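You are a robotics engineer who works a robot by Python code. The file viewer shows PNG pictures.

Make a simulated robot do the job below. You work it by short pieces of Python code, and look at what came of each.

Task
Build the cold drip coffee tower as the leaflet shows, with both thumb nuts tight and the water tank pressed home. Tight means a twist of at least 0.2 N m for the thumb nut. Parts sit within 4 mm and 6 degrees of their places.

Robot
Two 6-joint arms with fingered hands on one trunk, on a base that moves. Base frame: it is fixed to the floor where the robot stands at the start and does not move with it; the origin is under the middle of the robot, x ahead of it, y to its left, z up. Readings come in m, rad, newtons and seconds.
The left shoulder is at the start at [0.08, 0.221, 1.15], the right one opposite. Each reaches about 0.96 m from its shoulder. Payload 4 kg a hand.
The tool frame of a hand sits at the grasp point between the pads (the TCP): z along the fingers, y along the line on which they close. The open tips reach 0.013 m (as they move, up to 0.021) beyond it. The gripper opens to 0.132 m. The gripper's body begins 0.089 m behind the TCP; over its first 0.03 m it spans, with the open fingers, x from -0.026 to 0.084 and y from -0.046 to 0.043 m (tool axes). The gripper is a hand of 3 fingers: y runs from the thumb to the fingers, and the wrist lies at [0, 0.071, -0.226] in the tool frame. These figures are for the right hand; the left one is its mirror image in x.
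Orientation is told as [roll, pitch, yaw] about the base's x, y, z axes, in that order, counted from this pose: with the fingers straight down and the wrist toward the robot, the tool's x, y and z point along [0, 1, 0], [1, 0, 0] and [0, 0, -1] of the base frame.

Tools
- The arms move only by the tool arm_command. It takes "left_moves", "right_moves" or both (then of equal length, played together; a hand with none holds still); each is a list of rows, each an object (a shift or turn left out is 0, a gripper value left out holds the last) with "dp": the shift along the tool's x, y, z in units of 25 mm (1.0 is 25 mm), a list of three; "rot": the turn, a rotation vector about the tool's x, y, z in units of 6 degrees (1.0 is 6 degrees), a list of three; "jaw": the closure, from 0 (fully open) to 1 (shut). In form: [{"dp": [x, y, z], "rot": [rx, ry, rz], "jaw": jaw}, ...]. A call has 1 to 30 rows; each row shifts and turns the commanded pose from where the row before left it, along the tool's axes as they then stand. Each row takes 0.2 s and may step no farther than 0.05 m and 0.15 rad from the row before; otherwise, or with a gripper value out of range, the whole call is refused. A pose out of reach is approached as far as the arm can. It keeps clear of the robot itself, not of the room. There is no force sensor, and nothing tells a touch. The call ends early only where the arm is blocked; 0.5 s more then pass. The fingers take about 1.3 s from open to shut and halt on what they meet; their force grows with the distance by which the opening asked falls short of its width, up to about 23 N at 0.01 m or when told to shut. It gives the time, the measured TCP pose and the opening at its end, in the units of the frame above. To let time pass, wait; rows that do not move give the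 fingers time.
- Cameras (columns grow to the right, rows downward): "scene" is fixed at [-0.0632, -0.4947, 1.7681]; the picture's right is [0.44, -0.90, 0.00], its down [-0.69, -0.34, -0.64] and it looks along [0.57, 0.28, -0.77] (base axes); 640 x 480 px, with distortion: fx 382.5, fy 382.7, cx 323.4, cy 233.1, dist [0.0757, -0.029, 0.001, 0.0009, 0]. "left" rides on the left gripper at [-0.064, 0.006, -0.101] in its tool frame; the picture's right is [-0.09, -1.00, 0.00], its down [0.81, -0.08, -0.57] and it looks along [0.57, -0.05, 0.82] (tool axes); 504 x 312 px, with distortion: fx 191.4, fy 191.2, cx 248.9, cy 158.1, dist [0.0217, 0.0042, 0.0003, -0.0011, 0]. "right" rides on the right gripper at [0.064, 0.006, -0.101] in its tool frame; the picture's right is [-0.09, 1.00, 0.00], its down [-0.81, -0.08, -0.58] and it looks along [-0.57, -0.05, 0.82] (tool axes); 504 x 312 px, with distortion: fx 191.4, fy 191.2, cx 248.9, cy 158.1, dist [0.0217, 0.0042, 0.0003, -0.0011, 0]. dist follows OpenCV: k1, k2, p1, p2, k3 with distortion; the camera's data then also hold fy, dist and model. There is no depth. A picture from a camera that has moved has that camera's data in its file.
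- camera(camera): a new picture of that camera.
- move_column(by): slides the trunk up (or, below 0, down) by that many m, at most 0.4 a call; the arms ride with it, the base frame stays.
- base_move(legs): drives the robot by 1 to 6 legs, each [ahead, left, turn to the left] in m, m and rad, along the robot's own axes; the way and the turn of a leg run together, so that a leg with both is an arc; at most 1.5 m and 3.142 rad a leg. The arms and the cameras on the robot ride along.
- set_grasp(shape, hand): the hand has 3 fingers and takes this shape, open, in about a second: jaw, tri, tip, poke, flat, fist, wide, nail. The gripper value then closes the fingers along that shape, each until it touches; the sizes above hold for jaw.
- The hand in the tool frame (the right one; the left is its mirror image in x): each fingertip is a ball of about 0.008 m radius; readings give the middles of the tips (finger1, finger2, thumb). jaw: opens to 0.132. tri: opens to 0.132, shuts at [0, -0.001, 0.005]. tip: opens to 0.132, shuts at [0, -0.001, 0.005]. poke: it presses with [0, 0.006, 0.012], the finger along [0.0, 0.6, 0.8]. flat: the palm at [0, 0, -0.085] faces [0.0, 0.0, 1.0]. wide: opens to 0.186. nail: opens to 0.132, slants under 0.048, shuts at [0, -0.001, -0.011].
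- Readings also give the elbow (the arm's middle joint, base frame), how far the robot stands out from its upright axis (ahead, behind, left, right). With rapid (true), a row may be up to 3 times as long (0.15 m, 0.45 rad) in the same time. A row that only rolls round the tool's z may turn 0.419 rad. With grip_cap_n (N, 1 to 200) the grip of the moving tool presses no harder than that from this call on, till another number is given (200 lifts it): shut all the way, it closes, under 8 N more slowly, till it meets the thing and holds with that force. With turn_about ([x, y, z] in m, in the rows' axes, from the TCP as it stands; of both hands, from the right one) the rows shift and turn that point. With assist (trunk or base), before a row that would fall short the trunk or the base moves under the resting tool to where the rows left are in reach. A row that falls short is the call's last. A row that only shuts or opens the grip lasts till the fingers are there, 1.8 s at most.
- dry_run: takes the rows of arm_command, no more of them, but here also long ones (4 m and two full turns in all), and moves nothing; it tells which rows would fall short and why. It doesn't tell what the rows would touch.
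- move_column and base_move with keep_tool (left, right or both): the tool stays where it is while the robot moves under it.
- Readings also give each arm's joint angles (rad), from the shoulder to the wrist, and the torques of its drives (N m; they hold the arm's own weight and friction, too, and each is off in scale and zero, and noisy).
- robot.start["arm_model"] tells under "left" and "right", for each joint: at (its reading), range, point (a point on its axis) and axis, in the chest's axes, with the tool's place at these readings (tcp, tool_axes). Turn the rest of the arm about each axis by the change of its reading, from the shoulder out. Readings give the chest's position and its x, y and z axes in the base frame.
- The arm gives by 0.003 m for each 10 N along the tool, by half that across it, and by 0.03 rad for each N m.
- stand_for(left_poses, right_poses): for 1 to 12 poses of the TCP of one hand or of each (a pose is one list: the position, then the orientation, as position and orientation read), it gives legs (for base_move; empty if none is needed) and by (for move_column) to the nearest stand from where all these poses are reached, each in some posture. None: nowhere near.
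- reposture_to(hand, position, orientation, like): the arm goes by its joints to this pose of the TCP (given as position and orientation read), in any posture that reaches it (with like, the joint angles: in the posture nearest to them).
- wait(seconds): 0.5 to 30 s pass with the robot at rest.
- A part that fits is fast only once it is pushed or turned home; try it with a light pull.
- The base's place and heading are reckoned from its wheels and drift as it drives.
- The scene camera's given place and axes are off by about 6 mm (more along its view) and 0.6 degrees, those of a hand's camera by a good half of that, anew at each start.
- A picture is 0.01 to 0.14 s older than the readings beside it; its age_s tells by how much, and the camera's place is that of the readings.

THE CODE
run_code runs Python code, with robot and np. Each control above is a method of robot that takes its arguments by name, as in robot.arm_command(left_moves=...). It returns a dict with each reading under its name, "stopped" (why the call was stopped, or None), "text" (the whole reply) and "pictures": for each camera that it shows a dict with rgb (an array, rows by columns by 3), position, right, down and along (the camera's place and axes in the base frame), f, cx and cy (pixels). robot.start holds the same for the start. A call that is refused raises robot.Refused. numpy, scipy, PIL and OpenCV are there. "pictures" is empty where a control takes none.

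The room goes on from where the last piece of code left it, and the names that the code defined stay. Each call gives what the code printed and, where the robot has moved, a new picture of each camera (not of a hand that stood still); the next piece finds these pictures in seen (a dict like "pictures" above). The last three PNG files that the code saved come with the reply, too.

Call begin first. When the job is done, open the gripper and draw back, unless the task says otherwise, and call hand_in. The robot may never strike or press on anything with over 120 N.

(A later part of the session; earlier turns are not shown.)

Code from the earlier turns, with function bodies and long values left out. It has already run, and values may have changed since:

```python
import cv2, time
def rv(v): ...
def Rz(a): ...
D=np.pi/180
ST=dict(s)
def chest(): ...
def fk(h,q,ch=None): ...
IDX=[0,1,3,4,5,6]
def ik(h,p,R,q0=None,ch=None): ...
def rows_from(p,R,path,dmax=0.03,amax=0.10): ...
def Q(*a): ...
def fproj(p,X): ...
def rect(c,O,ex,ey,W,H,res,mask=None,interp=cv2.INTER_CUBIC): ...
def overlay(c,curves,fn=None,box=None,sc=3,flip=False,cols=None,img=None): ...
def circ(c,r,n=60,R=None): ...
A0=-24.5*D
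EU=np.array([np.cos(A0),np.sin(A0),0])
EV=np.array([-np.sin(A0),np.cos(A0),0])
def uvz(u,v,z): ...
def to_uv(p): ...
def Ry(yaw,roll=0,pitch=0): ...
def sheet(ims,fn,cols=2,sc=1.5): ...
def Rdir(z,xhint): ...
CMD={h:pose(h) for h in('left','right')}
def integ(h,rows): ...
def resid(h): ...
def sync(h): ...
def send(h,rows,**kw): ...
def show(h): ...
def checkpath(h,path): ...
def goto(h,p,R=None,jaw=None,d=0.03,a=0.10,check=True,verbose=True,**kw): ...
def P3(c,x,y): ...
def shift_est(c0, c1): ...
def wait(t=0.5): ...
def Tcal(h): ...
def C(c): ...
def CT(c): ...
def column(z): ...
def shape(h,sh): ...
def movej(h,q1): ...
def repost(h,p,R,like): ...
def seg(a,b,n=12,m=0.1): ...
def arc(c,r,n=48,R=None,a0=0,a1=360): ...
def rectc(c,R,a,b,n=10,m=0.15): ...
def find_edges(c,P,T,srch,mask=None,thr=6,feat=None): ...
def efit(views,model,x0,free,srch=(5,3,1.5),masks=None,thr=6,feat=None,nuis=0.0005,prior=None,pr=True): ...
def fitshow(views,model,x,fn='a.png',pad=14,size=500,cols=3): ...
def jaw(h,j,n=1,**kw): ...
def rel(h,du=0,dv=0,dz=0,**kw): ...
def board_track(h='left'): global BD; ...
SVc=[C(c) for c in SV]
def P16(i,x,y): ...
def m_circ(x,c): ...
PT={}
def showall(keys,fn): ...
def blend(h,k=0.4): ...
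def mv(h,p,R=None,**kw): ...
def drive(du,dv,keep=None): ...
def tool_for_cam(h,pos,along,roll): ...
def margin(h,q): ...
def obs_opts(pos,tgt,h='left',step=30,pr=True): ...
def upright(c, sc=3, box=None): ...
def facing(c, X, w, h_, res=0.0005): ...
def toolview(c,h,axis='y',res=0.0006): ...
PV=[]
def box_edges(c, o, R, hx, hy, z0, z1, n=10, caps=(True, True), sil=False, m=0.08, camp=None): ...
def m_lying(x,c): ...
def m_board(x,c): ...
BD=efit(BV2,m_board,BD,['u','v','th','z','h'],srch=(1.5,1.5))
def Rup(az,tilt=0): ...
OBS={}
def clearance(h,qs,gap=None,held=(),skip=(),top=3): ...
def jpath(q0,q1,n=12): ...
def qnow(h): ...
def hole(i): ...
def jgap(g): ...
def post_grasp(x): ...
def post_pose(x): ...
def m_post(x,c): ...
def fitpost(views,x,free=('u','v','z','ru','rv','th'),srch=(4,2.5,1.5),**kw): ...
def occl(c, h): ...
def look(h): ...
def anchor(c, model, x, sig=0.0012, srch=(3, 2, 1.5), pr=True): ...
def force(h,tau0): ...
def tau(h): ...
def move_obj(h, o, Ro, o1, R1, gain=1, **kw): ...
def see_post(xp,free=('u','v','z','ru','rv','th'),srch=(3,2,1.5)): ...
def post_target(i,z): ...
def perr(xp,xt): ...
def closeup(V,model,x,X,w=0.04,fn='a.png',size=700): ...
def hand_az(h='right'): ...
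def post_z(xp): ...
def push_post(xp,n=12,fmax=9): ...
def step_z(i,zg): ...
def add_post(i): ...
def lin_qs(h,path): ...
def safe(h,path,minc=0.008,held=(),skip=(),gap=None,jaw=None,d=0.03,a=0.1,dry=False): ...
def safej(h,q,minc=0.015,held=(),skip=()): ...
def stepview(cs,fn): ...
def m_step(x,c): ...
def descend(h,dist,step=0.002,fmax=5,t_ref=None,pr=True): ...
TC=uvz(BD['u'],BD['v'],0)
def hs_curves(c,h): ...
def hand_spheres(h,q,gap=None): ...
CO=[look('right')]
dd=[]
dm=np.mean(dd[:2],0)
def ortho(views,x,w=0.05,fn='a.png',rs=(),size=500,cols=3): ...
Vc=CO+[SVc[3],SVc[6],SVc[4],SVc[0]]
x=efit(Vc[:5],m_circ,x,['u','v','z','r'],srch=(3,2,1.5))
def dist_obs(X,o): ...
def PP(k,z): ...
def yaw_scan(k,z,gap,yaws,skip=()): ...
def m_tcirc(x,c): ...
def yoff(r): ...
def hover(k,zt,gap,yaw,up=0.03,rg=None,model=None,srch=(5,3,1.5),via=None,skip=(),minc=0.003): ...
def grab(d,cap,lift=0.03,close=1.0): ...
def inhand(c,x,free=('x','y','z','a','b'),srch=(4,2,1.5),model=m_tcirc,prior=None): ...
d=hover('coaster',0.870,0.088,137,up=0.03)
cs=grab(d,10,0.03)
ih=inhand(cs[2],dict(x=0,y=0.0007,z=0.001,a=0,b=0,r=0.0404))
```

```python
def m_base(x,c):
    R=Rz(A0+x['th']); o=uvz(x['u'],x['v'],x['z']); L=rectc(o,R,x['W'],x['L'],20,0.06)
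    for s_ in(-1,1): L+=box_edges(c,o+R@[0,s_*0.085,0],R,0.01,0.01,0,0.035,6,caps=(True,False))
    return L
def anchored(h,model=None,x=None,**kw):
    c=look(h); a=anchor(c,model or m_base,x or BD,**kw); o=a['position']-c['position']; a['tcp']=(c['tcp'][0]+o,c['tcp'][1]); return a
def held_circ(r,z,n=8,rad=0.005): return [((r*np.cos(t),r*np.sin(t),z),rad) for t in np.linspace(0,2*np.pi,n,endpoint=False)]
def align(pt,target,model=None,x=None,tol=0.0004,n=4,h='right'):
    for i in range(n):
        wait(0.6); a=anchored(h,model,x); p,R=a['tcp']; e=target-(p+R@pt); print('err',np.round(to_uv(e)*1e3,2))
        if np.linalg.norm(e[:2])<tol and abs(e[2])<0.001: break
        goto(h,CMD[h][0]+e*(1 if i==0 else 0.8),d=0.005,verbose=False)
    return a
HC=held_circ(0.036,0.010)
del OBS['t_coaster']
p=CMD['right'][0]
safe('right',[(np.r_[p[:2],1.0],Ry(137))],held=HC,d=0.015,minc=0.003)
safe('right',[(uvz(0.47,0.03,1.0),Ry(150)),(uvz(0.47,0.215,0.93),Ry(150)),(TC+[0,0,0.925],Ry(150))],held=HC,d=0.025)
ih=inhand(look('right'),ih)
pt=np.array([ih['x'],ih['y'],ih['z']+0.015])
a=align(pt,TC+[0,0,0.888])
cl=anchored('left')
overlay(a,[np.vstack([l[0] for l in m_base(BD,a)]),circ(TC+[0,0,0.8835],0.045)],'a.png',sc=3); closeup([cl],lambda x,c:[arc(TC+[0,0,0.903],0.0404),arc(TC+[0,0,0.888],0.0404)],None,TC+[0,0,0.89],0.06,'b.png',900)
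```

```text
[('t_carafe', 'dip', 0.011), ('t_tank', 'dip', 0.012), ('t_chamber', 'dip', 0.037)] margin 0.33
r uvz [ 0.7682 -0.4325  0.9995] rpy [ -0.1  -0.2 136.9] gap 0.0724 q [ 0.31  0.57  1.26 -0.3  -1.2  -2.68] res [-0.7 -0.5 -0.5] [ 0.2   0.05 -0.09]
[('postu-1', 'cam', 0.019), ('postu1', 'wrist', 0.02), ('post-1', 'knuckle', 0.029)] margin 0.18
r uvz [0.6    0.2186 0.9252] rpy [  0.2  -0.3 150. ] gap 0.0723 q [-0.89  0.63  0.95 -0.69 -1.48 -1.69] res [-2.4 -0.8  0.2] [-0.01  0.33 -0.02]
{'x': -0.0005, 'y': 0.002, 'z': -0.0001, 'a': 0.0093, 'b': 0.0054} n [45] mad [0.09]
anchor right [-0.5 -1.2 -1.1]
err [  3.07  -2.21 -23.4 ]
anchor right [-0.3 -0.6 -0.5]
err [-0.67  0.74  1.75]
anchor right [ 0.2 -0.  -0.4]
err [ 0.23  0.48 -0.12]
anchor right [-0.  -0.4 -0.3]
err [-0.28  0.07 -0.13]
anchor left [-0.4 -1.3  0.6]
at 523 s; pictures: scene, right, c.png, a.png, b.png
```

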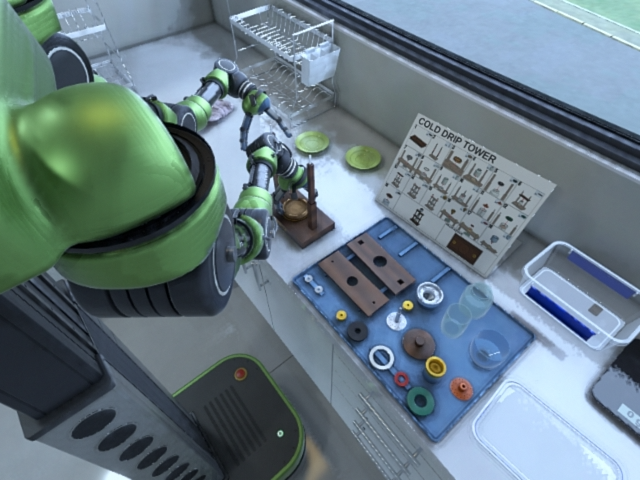

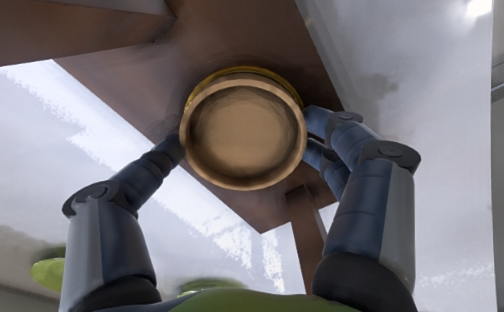

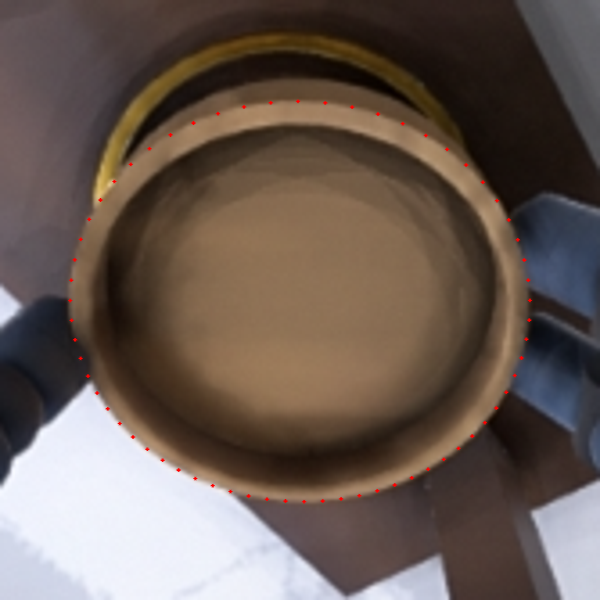

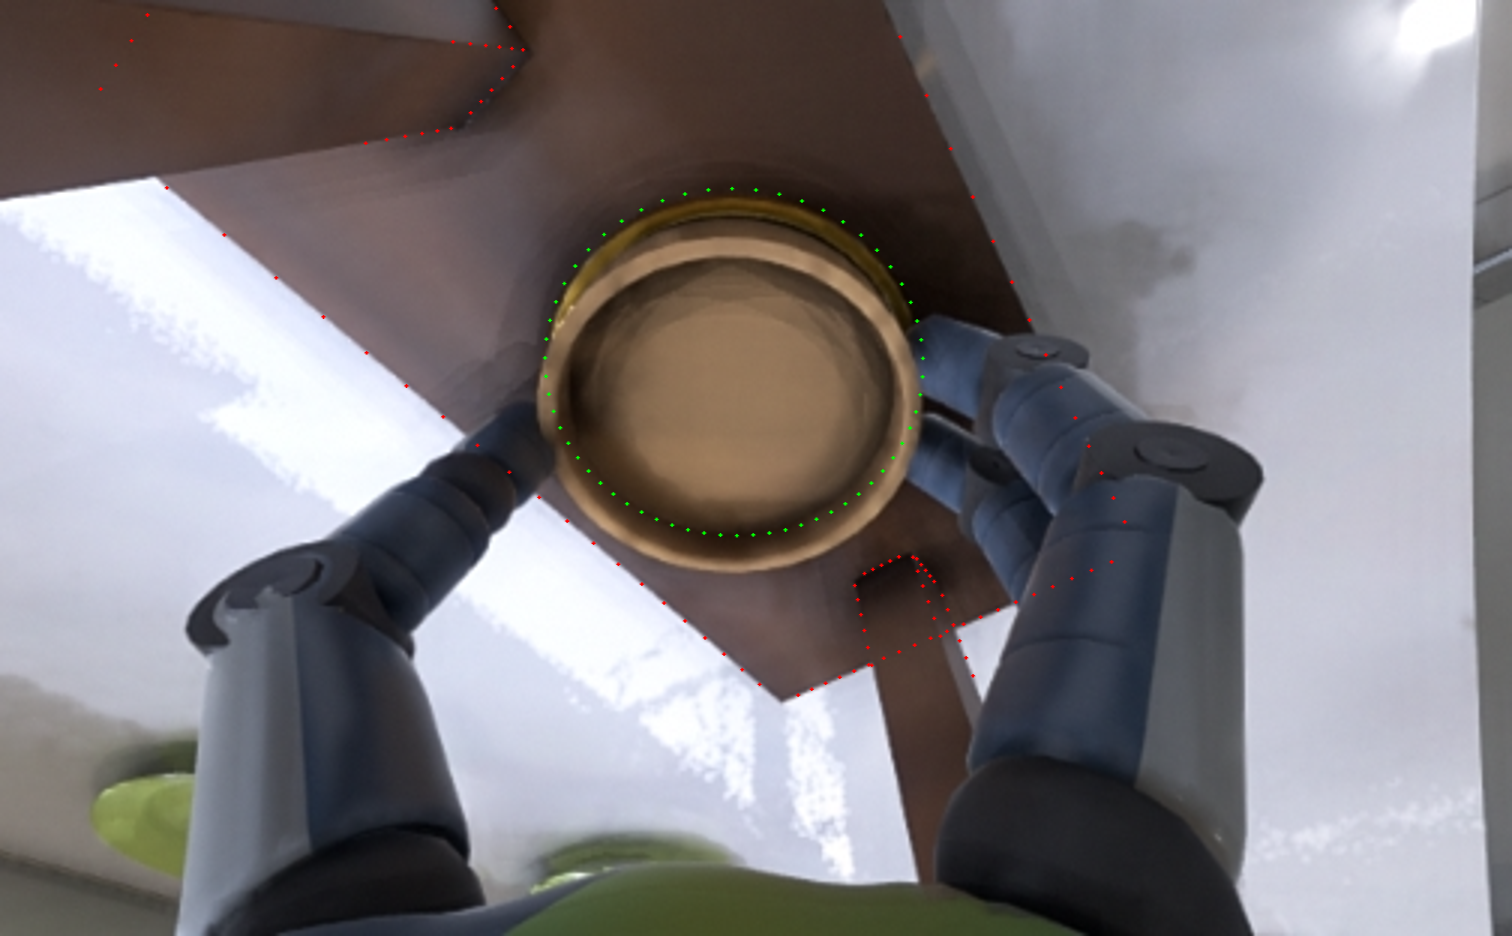

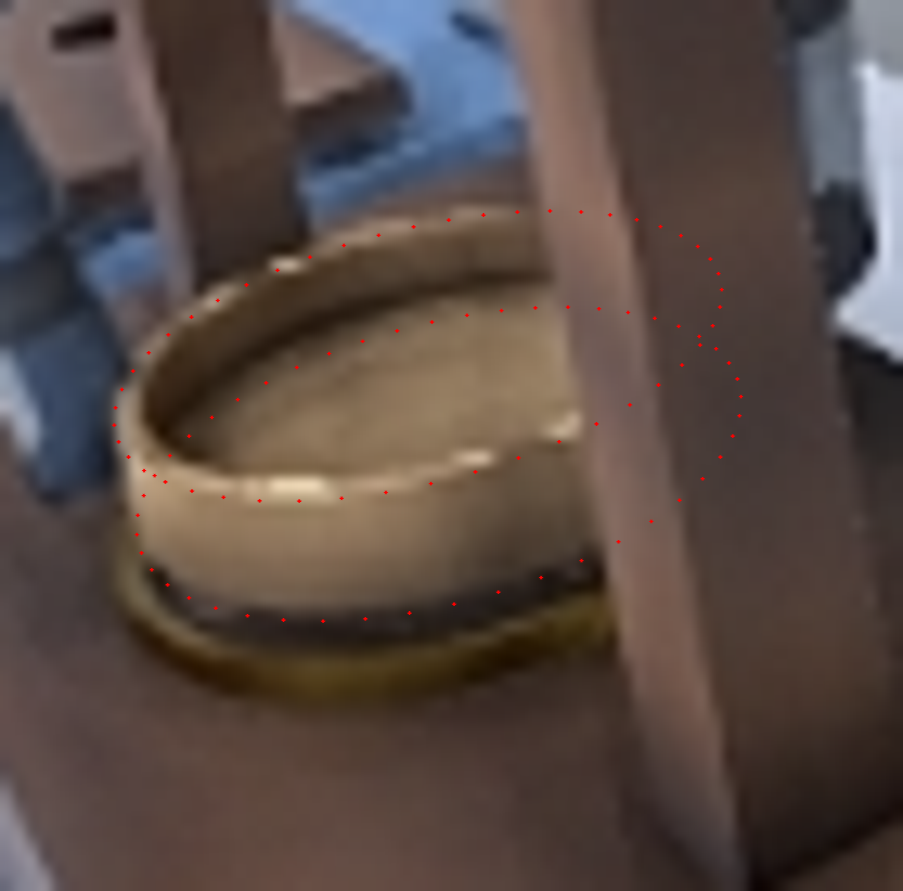

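```python
t0=tau('right'); descend('right',0.011,0.002,2.5,t0)
ih2=inhand(look('right'),ih); a=anchored('right'); p,R=a['tcp']; print(to_uv(p+R@[ih2['x'],ih2['y'],ih2['z']]),to_uv(TC))
cl=anchored('left'); closeup([cl],lambda x,c:[arc(TC+[0,0,0.895],0.0404)],None,TC+[0,0,0.89],0.06,'b.png',900)
```

```text
down 2.0 z 0.9011 F [ 0.  -0.2  0.3] res [-1.8 -0.8  0.1]
down 4.0 z 0.8988 F [ 0.2 -0.1 -0.8] res [-0.1 -0.1 -0.2]
down 6.0 z 0.8968 F [ 0.5 -0.5 -4.3] res [-0.7 -1.2 -0.2]
{'x': -0.0004, 'y': 0.002, 'z': -0.0005, 'a': 0.0097, 'b': 0.0237} n [45] mad [0.11]
anchor right [-0.3  0.  -0.9]
[0.6023 0.218  0.8984] [0.6024 0.2194 0.    ]
anchor left [-0.5 -1.2  0.5]
at 527 s; pictures: scene, right, c.png, b.png
```

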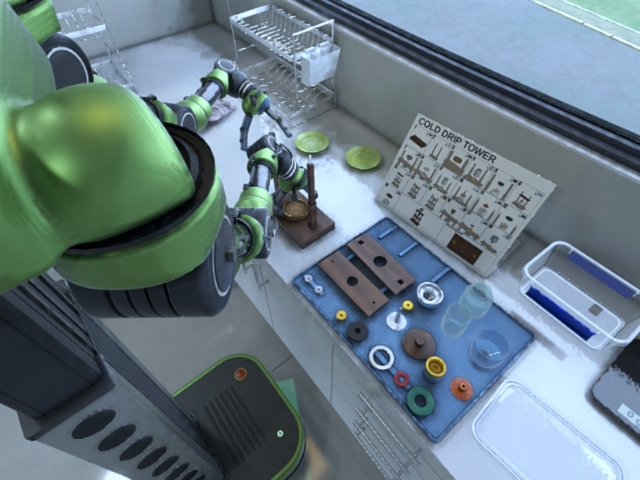

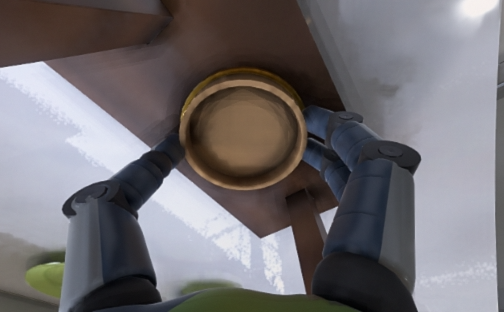

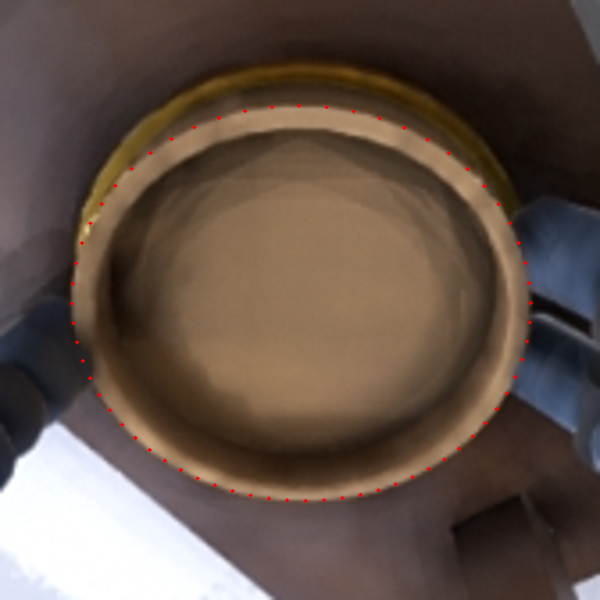

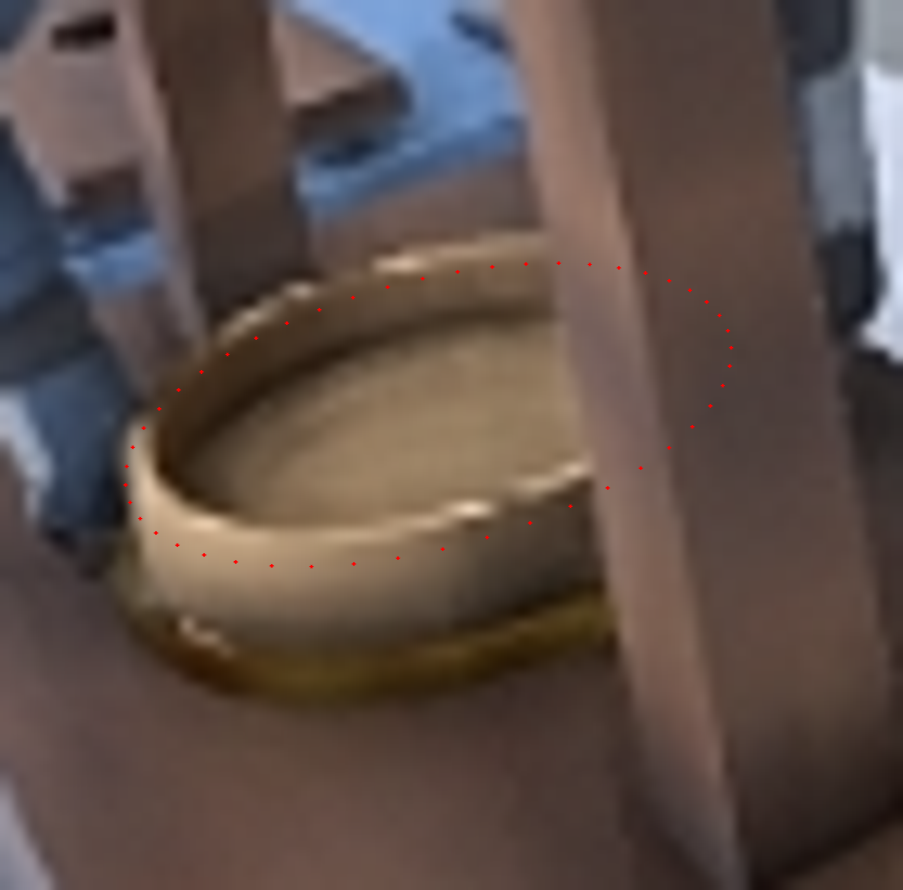

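```python
rel('right',0,0,0.002,verbose=False); pt=np.array([ih2['x'],ih2['y'],ih2['z']])
a=align(pt,TC+[0,0,0.8995],tol=0.0003)
t0=tau('right'); descend('right',0.007,0.0015,2.5,t0)
ih2=inhand(look('right'),ih); a=anchored('right'); p,R=a['tcp']; print(to_uv(p+R@[ih2['x'],ih2['y'],ih2['z']]),to_uv(TC))
cl=anchored('left'); closeup([cl],lambda x,c:[arc(TC+[0,0,0.895],0.0404)],None,TC+[0,0,0.89],0.06,'b.png',900)
```

```text
anchor right [ 0.  -0.4 -0.4]
err [-0.7   0.01  0.68]
anchor right [ 0.3  0.1 -1. ]
err [ 0.59  1.12 -0.94]
anchor right [-0.1  0.7 -0.6]
err [-0.44 -0.84  0.89]
anchor right [-0.5 -0.6 -1.1]
err [-0.34 -0.51  0.17]
down 1.5 z 0.8983 F [-0.  -0.2 -1. ] res [-0.  -0.8  0. ]
down 3.0 z 0.898 F [ 0.7 -0.8 -4.1] res [ 0.  -0.9  1.2]
{'x': -0.0004, 'y': 0.002, 'z': -0.0005, 'a': 0.0084, 'b': 0.0194} n [45] mad [0.1]
anchor right [ 0.2 -0.7 -0.2]
[0.6023 0.2184 0.8986] [0.6024 0.2194 0.    ]
anchor left [-0.3 -1.3  0.5]
at 535 s; pictures: scene, c.png, b.png
```

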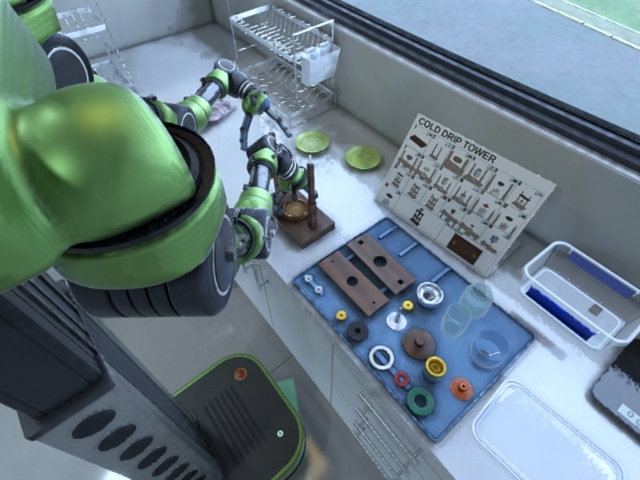

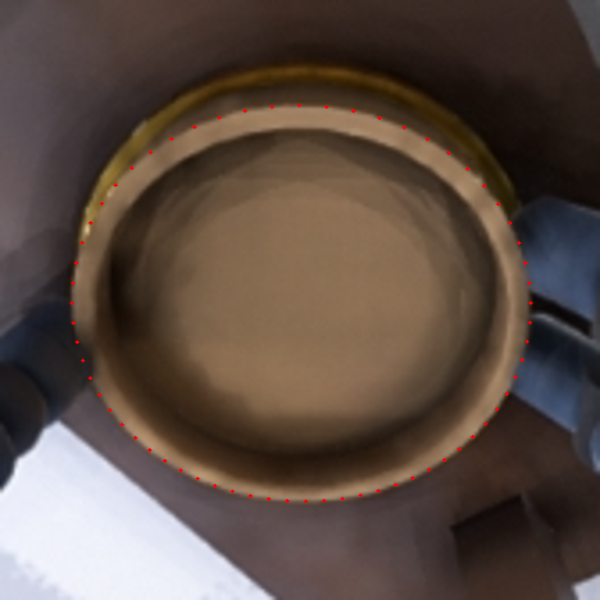

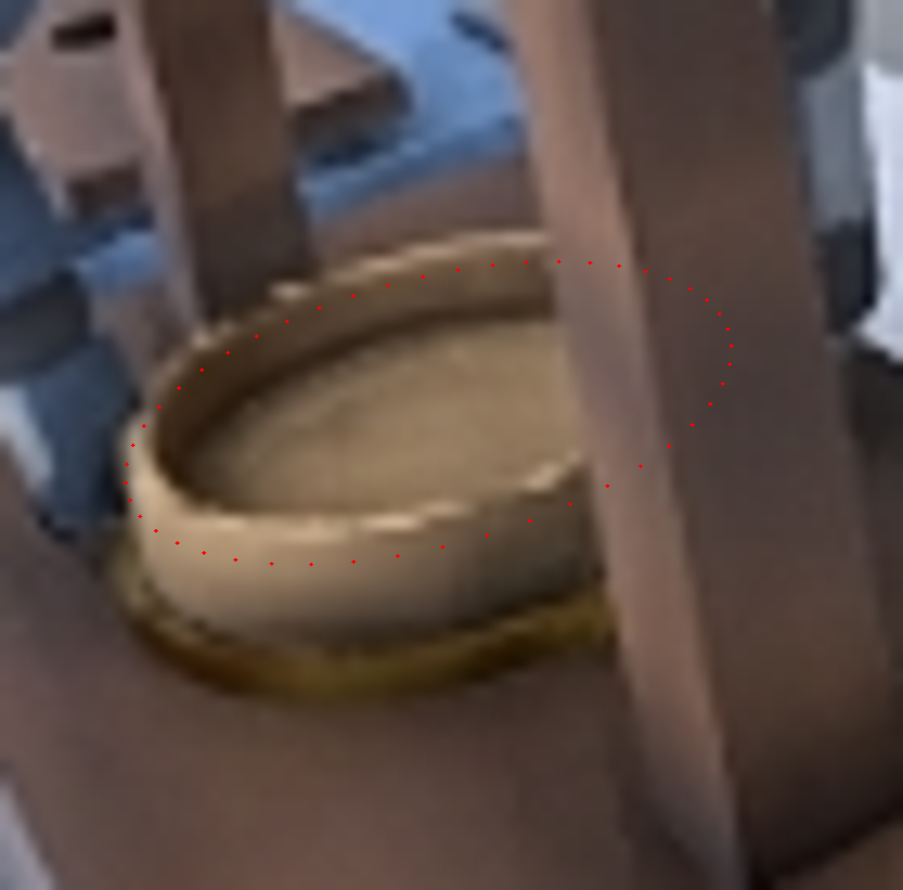

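```python
def wiggle(h,r,n=10,dz=0.0,cen=(0,0)):
    p,R=CMD[h]; path=[]
    for t in np.linspace(0,2*np.pi,n+1): path.append((p+uvz(cen[0]+r*np.cos(t),cen[1]+r*np.sin(t),-dz*t/(2*np.pi)),R))
    path.append((p+uvz(cen[0],cen[1],-dz),R)); send(h,rows_from(p,R,path,0.01,0.1)); wait(0.5)
def state(ihx):
    ih2=inhand(look('right'),ihx); a=anchored('right'); p,R=a['tcp']; print('part',to_uv(p+R@[ih2['x'],ih2['y'],ih2['z']]-TC),'F',force('right',t0),resid('right')[0].round(1)); return ih2
rel('right',0.0006,0.0018,0,d=0.0006,verbose=False); wait(); ih2=state(ih)
```

```text
{'x': -0.0004, 'y': 0.0019, 'z': -0.0005, 'a': 0.008, 'b': 0.0252} n [44] mad [0.11]
anchor right [ 0.1 -0.7 -0.5]
part [-0.0002  0.0008  0.8977] F [-0.5  0.9 -2.6] [-0.9 -1.5 -0.9]
at 536 s; pictures: scene, c.png
```

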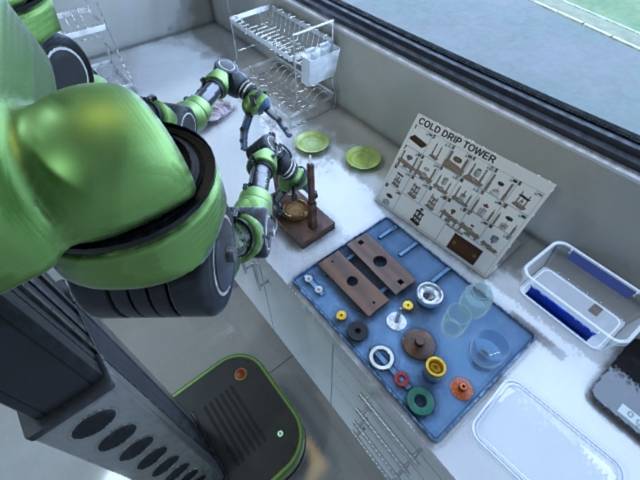

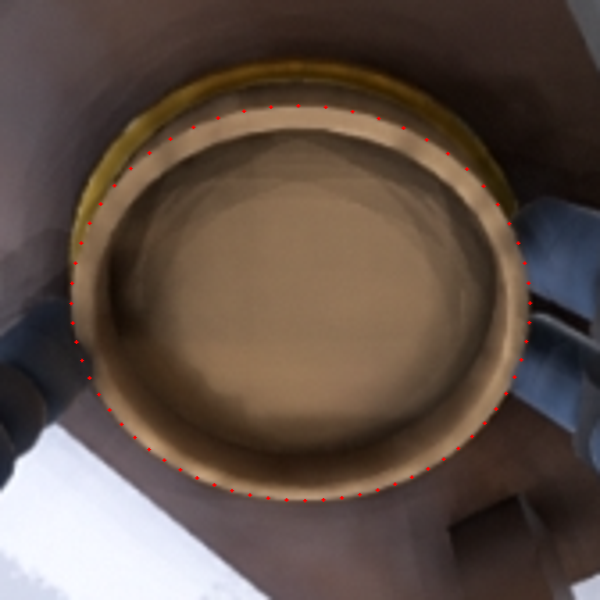

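```python
rel('right',0.0002,-0.0005,0.0003,verbose=False); jaw('right',jgap(0.09),3); rel('right',0,0,0.03,d=0.01); wait()
a=anchored('right'); cl=anchored('left')
def m_tilt(x,c): return [arc(uvz(x['u'],x['v'],x['z']),x['r'],64,Rz(A0)@rv([x.get('a',0),x.get('b',0),0]))]
x=efit([a,cl],m_tilt,dict(u=BD['u'],v=BD['v'],z=0.895,r=0.0404,a=0,b=0),['u','v','z','a','b'],srch=(3,1.5),nuis=0); fitshow([a,cl],m_tilt,x,size=700)
```

```text
gap 0.0895 [[0.0122, 0.0524, 0.0038], [-0.0119, 0.0523, 0.0045], [0.0003, -0.0538, 0.0044]]
r uvz [0.6035 0.2186 0.926 ] rpy [  0.2  -0.2 150. ] gap 0.0895 q [-0.88  0.63  0.95 -0.69 -1.47 -1.7 ] res [-0.6 -0.4 -1.1] [-0.06  0.1  -0.01]
anchor right [-0.4 -0.4 -0.9]
anchor left [-0.3 -1.2  0.6]
{'u': 0.6023, 'v': 0.2202, 'z': 0.8956, 'a': -0.0111, 'b': 0.0077} n [63, 47] mad [0.13, 0.13]
at 540 s; pictures: scene, right, a.png
```

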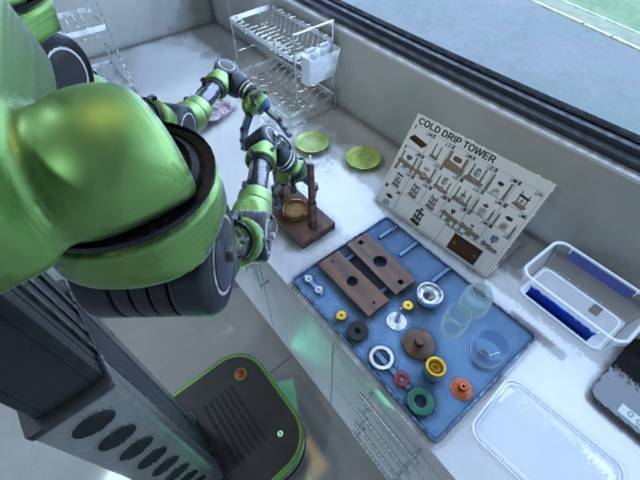

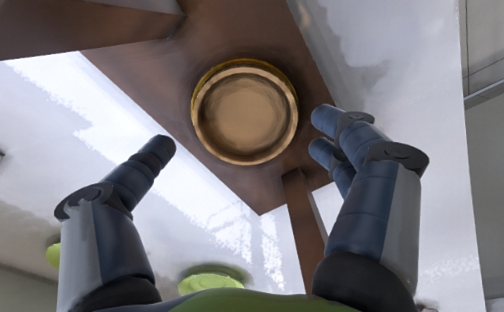

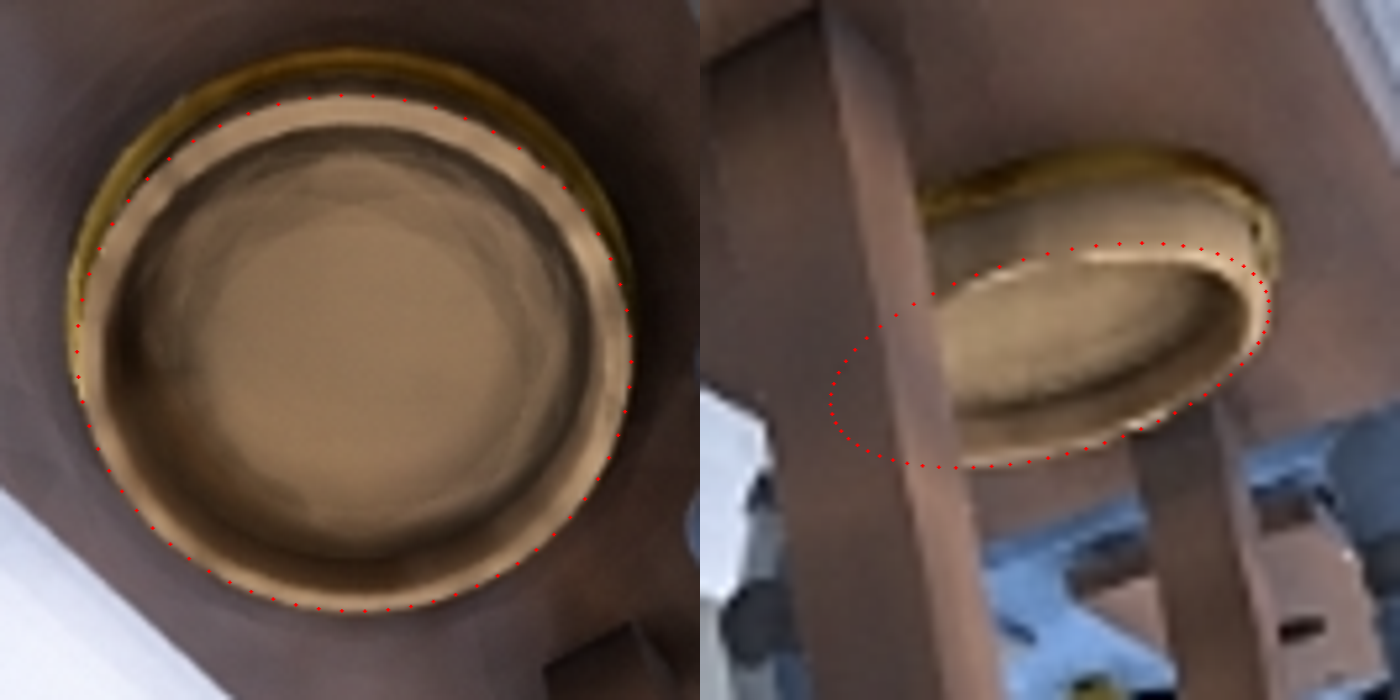

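```python
OBS['coaster']=('cyl',TC,0.041,0.88,0.896)
def leave(z=None,zt=1.02):
    p=to_uv(CMD['right'][0]); z=z or p[2]
    return [(uvz(p[0],p[1],z),Ry(150)),(uvz(0.475,0.215,z),Ry(150)),(uvz(0.48,0.03,max(z,zt)),Ry(150))]
safe('right',leave(0.935))
CA=[]
for p,o in(((0.70,-0.30,1.0),(100,0,-10)),((0.77,-0.42,0.99),(160,-12,0)),((0.765,-0.338,0.985),(120,0,0)),((0.765,-0.338,0.985),(150,0,0))):
    try: safe('right',[(uvz(*p),Ry(*o))]); wait(); CA.append(look('right'))
    except Exception as e: print(e)
ims=[]
for c in CA+[SVc[0],SVc[1]]:
    uv,z=fproj(c,PP('carafe',0.90)); r=0.065*c['f']/z; ims.append(overlay(c,[],None,(uv[0]-r,uv[1]-r,uv[0]+r,uv[1]+r),520/(2*r),flip=True))
sheet(ims,'a.png',3,1)
```

```text
[('postu-1', 'cam', 0.017), ('postu1', 'wrist', 0.02), ('coaster', 'tip', 0.026)] margin 0.15
r uvz [0.481  0.0302 1.0195] rpy [ -0.1   0.1 150. ] gap 0.0895 q [-0.82  0.06  2.06 -0.71 -1.85 -2.09] res [ 1.   0.2 -0.5] [ 0.04 -0.16  0.04]
[('t_chamber', 'tip', 0.041), ('t_carafe', 'tip', 0.043), ('t_tank', 'tip', 0.068)] margin 0.16
r uvz [ 0.7018 -0.302   1.0021] rpy [  0.1 -10.  100.2] gap 0.0895 q [ 0.12  0.46  1.48 -0.51 -1.75 -2.01] res [ 1.8 -2.   2.1] [-0.05  0.11  0.26]
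IK fail at 9/9 to [ 0.77 -0.42  0.99] e=0.0355 q=[ 0.3769  0.539   1.2778  0.1087 -1.1111 -3.002 ]
[('t_carafe', 'tip', 0.033), ('t_chamber', 'tip', 0.049), ('t_tank', 'tip', 0.07)] margin 0.36
r uvz [ 0.7658 -0.3354  0.9851] rpy [ -0.1   0.2 120. ] gap 0.0895 q [ 0.12  0.53  1.28 -0.55 -1.38 -2.22] res [0.8 2.6 0.1] [-0.12 -0.14  0.01]
[('t_carafe', 'tip', 0.035), ('t_chamber', 'tip', 0.037), ('t_funnel', 'tip', 0.079)] margin 0.22
r uvz [ 0.7652 -0.3382  0.984 ] rpy [ -0.1   0.  150.3] gap 0.0895 q [ 0.18  0.47  1.38 -0.23 -1.19 -2.79] res [ 0.2 -0.2 -1. ] [ 0.1  -0.06  0.26]
at 551 s; pictures: scene, right, a.png
```

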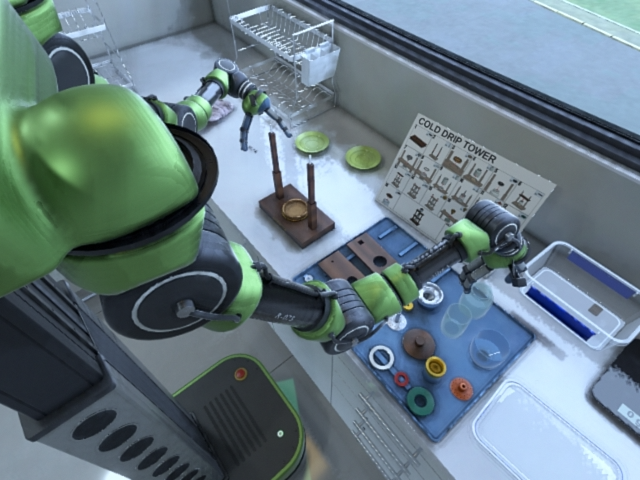

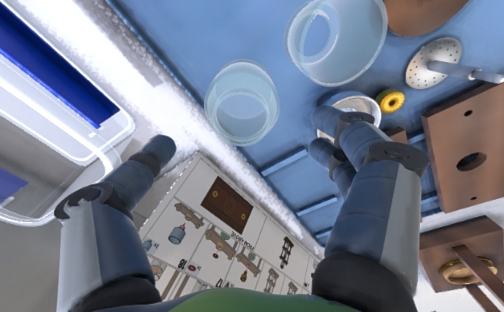

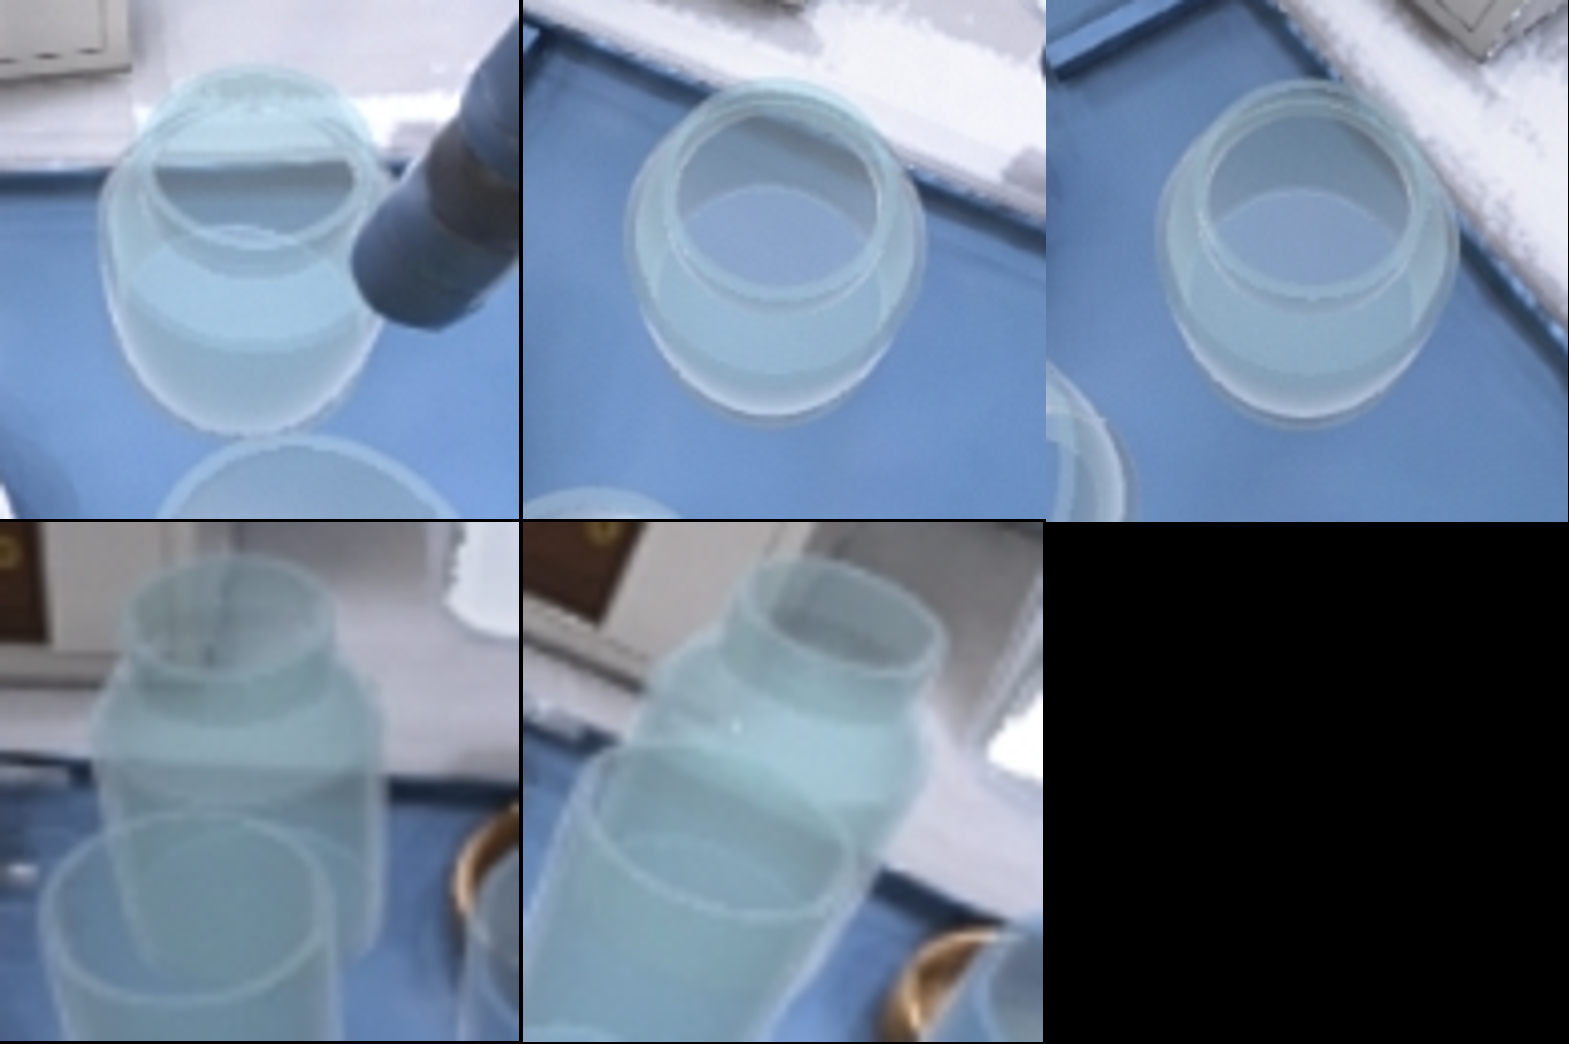

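```python
def cyl_parts(c,o,R,r,z0,z1,n=20,camp=None):
    e=R.T@((c['position'] if camp is None else camp)-o); d=np.hypot(e[0],e[1]); a=np.degrees(np.arctan2(e[1],e[0])); b=np.degrees(np.arccos(min(r/d,0.999)))
    P=lambda t,z:o+R@[r*np.cos(t*D),r*np.sin(t*D),z]
    return dict(near0=arc(o+R@[0,0,z0],r,n,R,a-b,a+b),far0=arc(o+R@[0,0,z0],r,n,R,a+b,a-b+360),near1=arc(o+R@[0,0,z1],r,n,R,a-b,a+b),far1=arc(o+R@[0,0,z1],r,n,R,a+b,a-b+360),
                s1=seg(P(a-b,z0),P(a-b,z1),n//2),s2=seg(P(a+b,z0),P(a+b,z1),n//2),w1=arc(o+R@[0,0,z1],r,n//3,R,a+b,a+b+45),w2=arc(o+R@[0,0,z1],r,n//3,R,a-b-45,a-b))
def opose(x):
    if 'u' in x: return uvz(x['u'],x['v'],x['z']),Rz(A0)@rv([x.get('a',0),x.get('b',0),0])
    return np.array([x['x'],x['y'],x['z']]),rv([x.get('a',0),x.get('b',0),0])@np.diag([1.,-1,-1])
def m_carafe(x,c):
    o,R=opose(x); A=cyl_parts(c,o,R,x['r1'],-x['H'],-x['hs']); B=cyl_parts(c,o,R,x['r'],-0.012,0)
    return [A[k] for k in('near0','s1','s2','w1','w2')]+[B['near1'],B['far1']]
Vc=CA+[SVc[0],SVc[1],SVc[4],CO[0]]
CAR=efit(Vc,m_carafe,dict(u=PT['carafe']['u'],v=PT['carafe']['v'],z=0.941,r=0.0235,r1=0.0345,H=0.087,hs=0.027),['u','v','z','r','r1','H','hs'],srch=(3,2,1.5),thr=3)
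fitshow(Vc,m_carafe,CAR,size=400,cols=4)
```

```text
{'u': 0.7665, 'v': -0.3379, 'z': 0.9408, 'r': 0.0232, 'r1': 0.034, 'H': 0.081, 'hs': 0.0273} n [70, 84, 85, 86, 85, 87, 88] mad [0.32, 0.38, 0.43, 0.63, 0.29, 0.47, 0.34]
at 551 s; pictures: a.png
```

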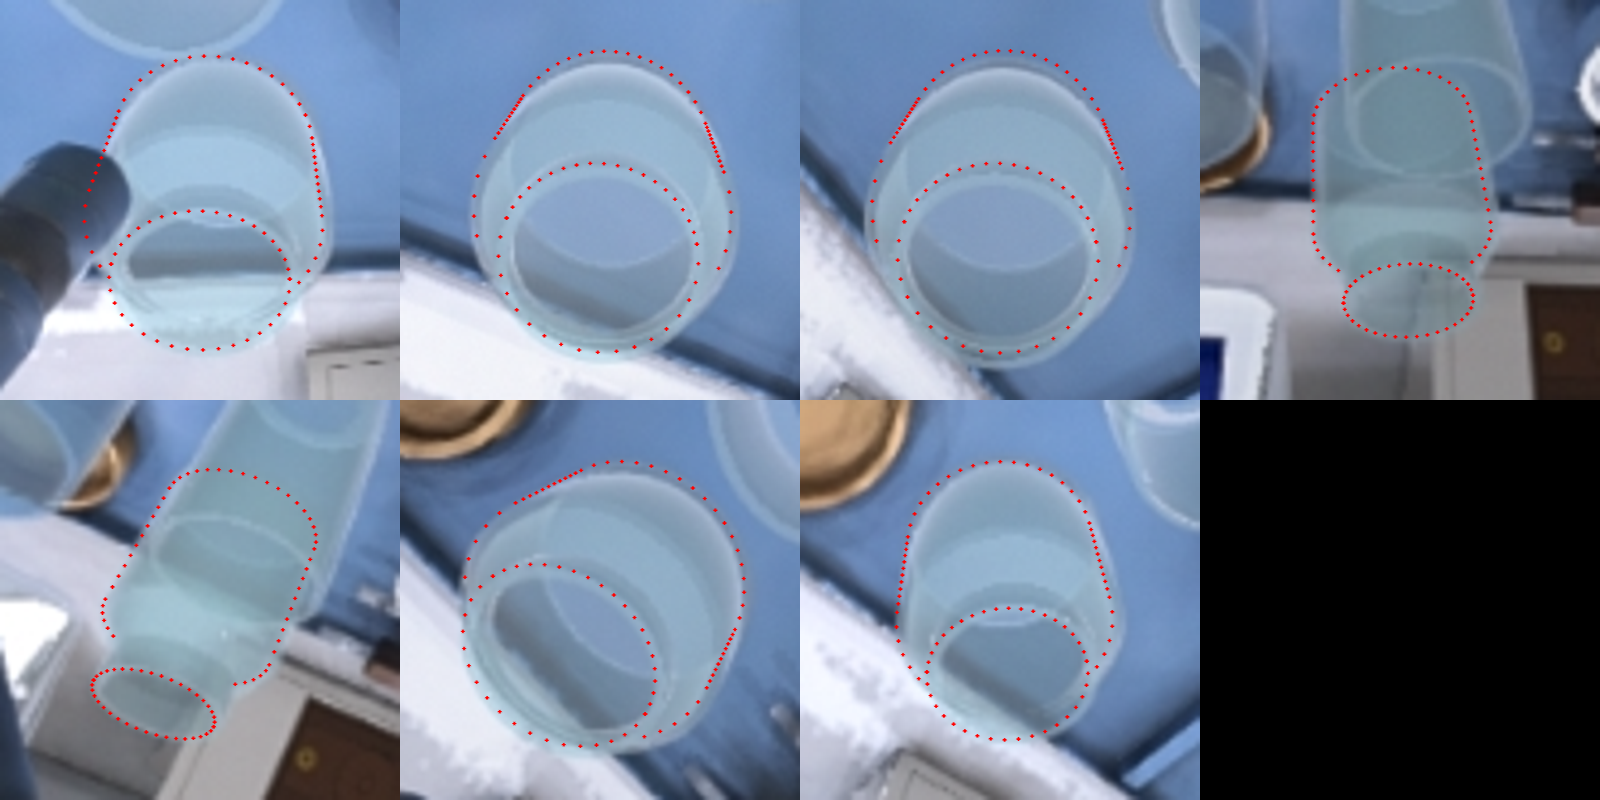

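```python
def obs_pos(az,dist,z): return TC+uvz(np.cos(az*D),np.sin(az*D),0)*dist+[0,0,z]
o=obs_opts(obs_pos(130,0.31,0.96),TC+[0,0,0.90],step=20)
print(qnow('left')[IDX])
```

```text
-180 [ 0.94 -0.33  1.97  0.92 -1.11  2.9 ] tcp [0.475 0.365 0.931] wrist [0.317 0.444 1.089] elbow [0.115 0.166 1.103]
-160 [ 1.   -0.41  1.93  1.28 -1.02  2.38] tcp [0.477 0.366 0.93 ] wrist [0.286 0.426 1.057] elbow [0.104 0.139 1.111]
-140 [ 1.07 -0.43  1.82  1.64 -1.12  1.84] tcp [0.478 0.368 0.93 ] wrist [0.264 0.417 1.015] elbow [0.107 0.127 1.114]
-120 [ 1.13 -0.39  1.65  1.89 -1.36  1.41] tcp [0.481 0.37  0.93 ] wrist [0.253 0.42  0.968] elbow [0.119 0.137 1.109]
-100 [ 1.14 -0.3   1.44  2.02 -1.64  1.05] tcp [0.482 0.371 0.932] wrist [0.255 0.434 0.922] elbow [0.134 0.166 1.101]
-80 [ 1.13 -0.17  1.18  2.05 -1.94  0.71] tcp [0.484 0.371 0.934] wrist [0.269 0.456 0.882] elbow [0.154 0.211 1.094]
100 [ 0.85  0.15  1.42  0.53 -1.92 -2.33] tcp [0.474 0.362 0.94 ] wrist [0.45  0.561 1.065] elbow [0.225 0.304 1.105]
120 [ 0.85  0.04  1.64  0.54 -1.76 -2.51] tcp [0.473 0.362 0.938] wrist [0.425 0.533 1.094] elbow [0.199 0.273 1.097]
140 [ 0.86 -0.09  1.81  0.58 -1.55 -2.72] tcp [0.473 0.362 0.935] wrist [0.391 0.501 1.108] elbow [0.169 0.239 1.093]
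[ 0.674  0.681  0.85   1.189 -1.841  2.288]
at 551 s; pictures: none, as the robot has not moved
```

```python
def clearance(h,qs,gap=None,held=(),skip=(),top=3):
    best={}; oh='left' if h=='right' else 'right'; OS=hand_spheres(oh,qnow(oh)); OX=np.array([s_[0] for s_ in OS]); OR=np.array([s_[1] for s_ in OS])
    for q in qs:
        p,R,_=fk(h,q)
        for X,r,n in hand_spheres(h,q,gap)+[(p+R@np.array(c),r,'held') for c,r in held]:
            for k,o in OBS.items():
                if k in skip: continue
                d=dist_obs(X,o)-r
                if d<best.get(k,(9,))[0]: best[k]=(d,n)
            d=(np.linalg.norm(OX-X,axis=1)-OR).min()-r
            if d<best.get('other',(9,))[0]: best['other']=(d,n)
    return [(k,n,round(float(d),3)) for k,(d,n) in sorted(best.items(),key=lambda t:t[1][0])[:top]]
safe('left',[(uvz(0.55,0.45,1.0),o[1][3]),(o[1][2],o[1][3])])
PT['carafe'].update(u=0.7665,v=-0.338,z=0.942,r=0.0238)
yaw_scan('carafe',0.939,0.056,(90,105,120,135))
```

```text
[('counter', 'tip', 0.033), ('board', 'tip', 0.092), ('post1', 'tip', 0.093)] margin 0.23
l uvz [0.4748 0.3656 0.9317] rpy [  41.6   23.1 -148.5] gap 0.1317 q [ 1.01 -0.41  1.94  1.27 -1.03  2.37] res [-1.7 -0.8  1.8] [0.08 0.11 0.05]
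90 ok 0.49 [('t_chamber', 'tip', 0.053), ('t_funnel', 'tip', 0.054), ('t_tank', 'dip', 0.065)]
105 ok 0.62 [('t_chamber', 'tip', 0.043), ('t_funnel', 'tip', 0.051), ('t_tank', 'dip', 0.076)]
120 ok 0.75 [('t_chamber', 'tip', 0.033), ('t_funnel', 'tip', 0.051), ('t_tank', 'tip', 0.087)]
135 ok 0.57 [('t_chamber', 'dip', 0.023), ('t_funnel', 'tip', 0.052), ('t_tank', 'tip', 0.084)]
at 556 s; pictures: scene, left
```

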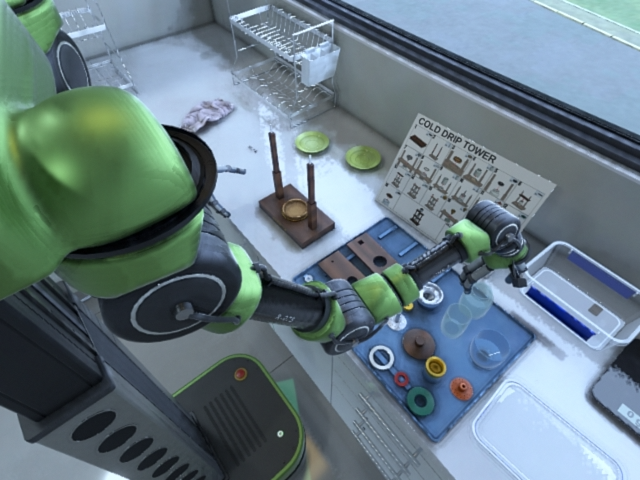

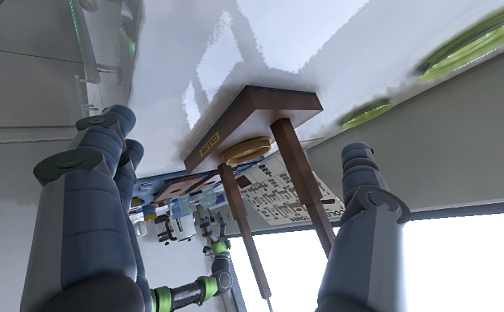

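```python
def m_neck(x,c):
    o,R=opose(x); B=cyl_parts(c,o,R,0.0238,-0.012,0); Bi=cyl_parts(c,o,R,0.0212,-0.012,0); A=cyl_parts(c,o,R,0.0352,-0.088,-0.026)
    return [B['near1'],Bi['near1'],A['s1'],A['s2'],A['w1'],A['w2'],A['near0']]
d=hover('carafe',0.939,0.056,120,up=0.02,model=m_neck,srch=(1.5,1,1))
```

```text
[('t_chamber', 'tip', 0.045), ('t_funnel', 'tip', 0.088), ('t_tank', 'tip', 0.09)] margin 0.34
r uvz [ 0.7665 -0.3386  0.9979] rpy [ -0.2  -0.2 120.1] gap 0.0559 q [ 0.12  0.55  1.29 -0.55 -1.4  -2.24] res [-0.6  0.4 -1.1] [ 0.23 -0.06  0.13]
gap 0.0559 [[0.0121, 0.0364, 0.005], [-0.0119, 0.0367, 0.0044], [-0.0003, -0.0367, 0.0035]]
[('t_chamber', 'tip', 0.037), ('t_funnel', 'tip', 0.066), ('t_tank', 'tip', 0.089)] margin 0.66
r uvz [ 0.7643 -0.3386  0.9583] rpy [ -0.1  -0.2 120.1] gap 0.0559 q [ 0.12  0.53  1.2  -0.56 -1.31 -2.19] res [-2.7  0.4 -0.7] [0.18 0.04 0.13]
{'u': 0.7656, 'v': -0.3367} n [66] mad [0.19]
to go [  1.258    0.6799 -19.7038] vs table [-0.9  1.3]
at 560 s; pictures: scene, right, a.png
```

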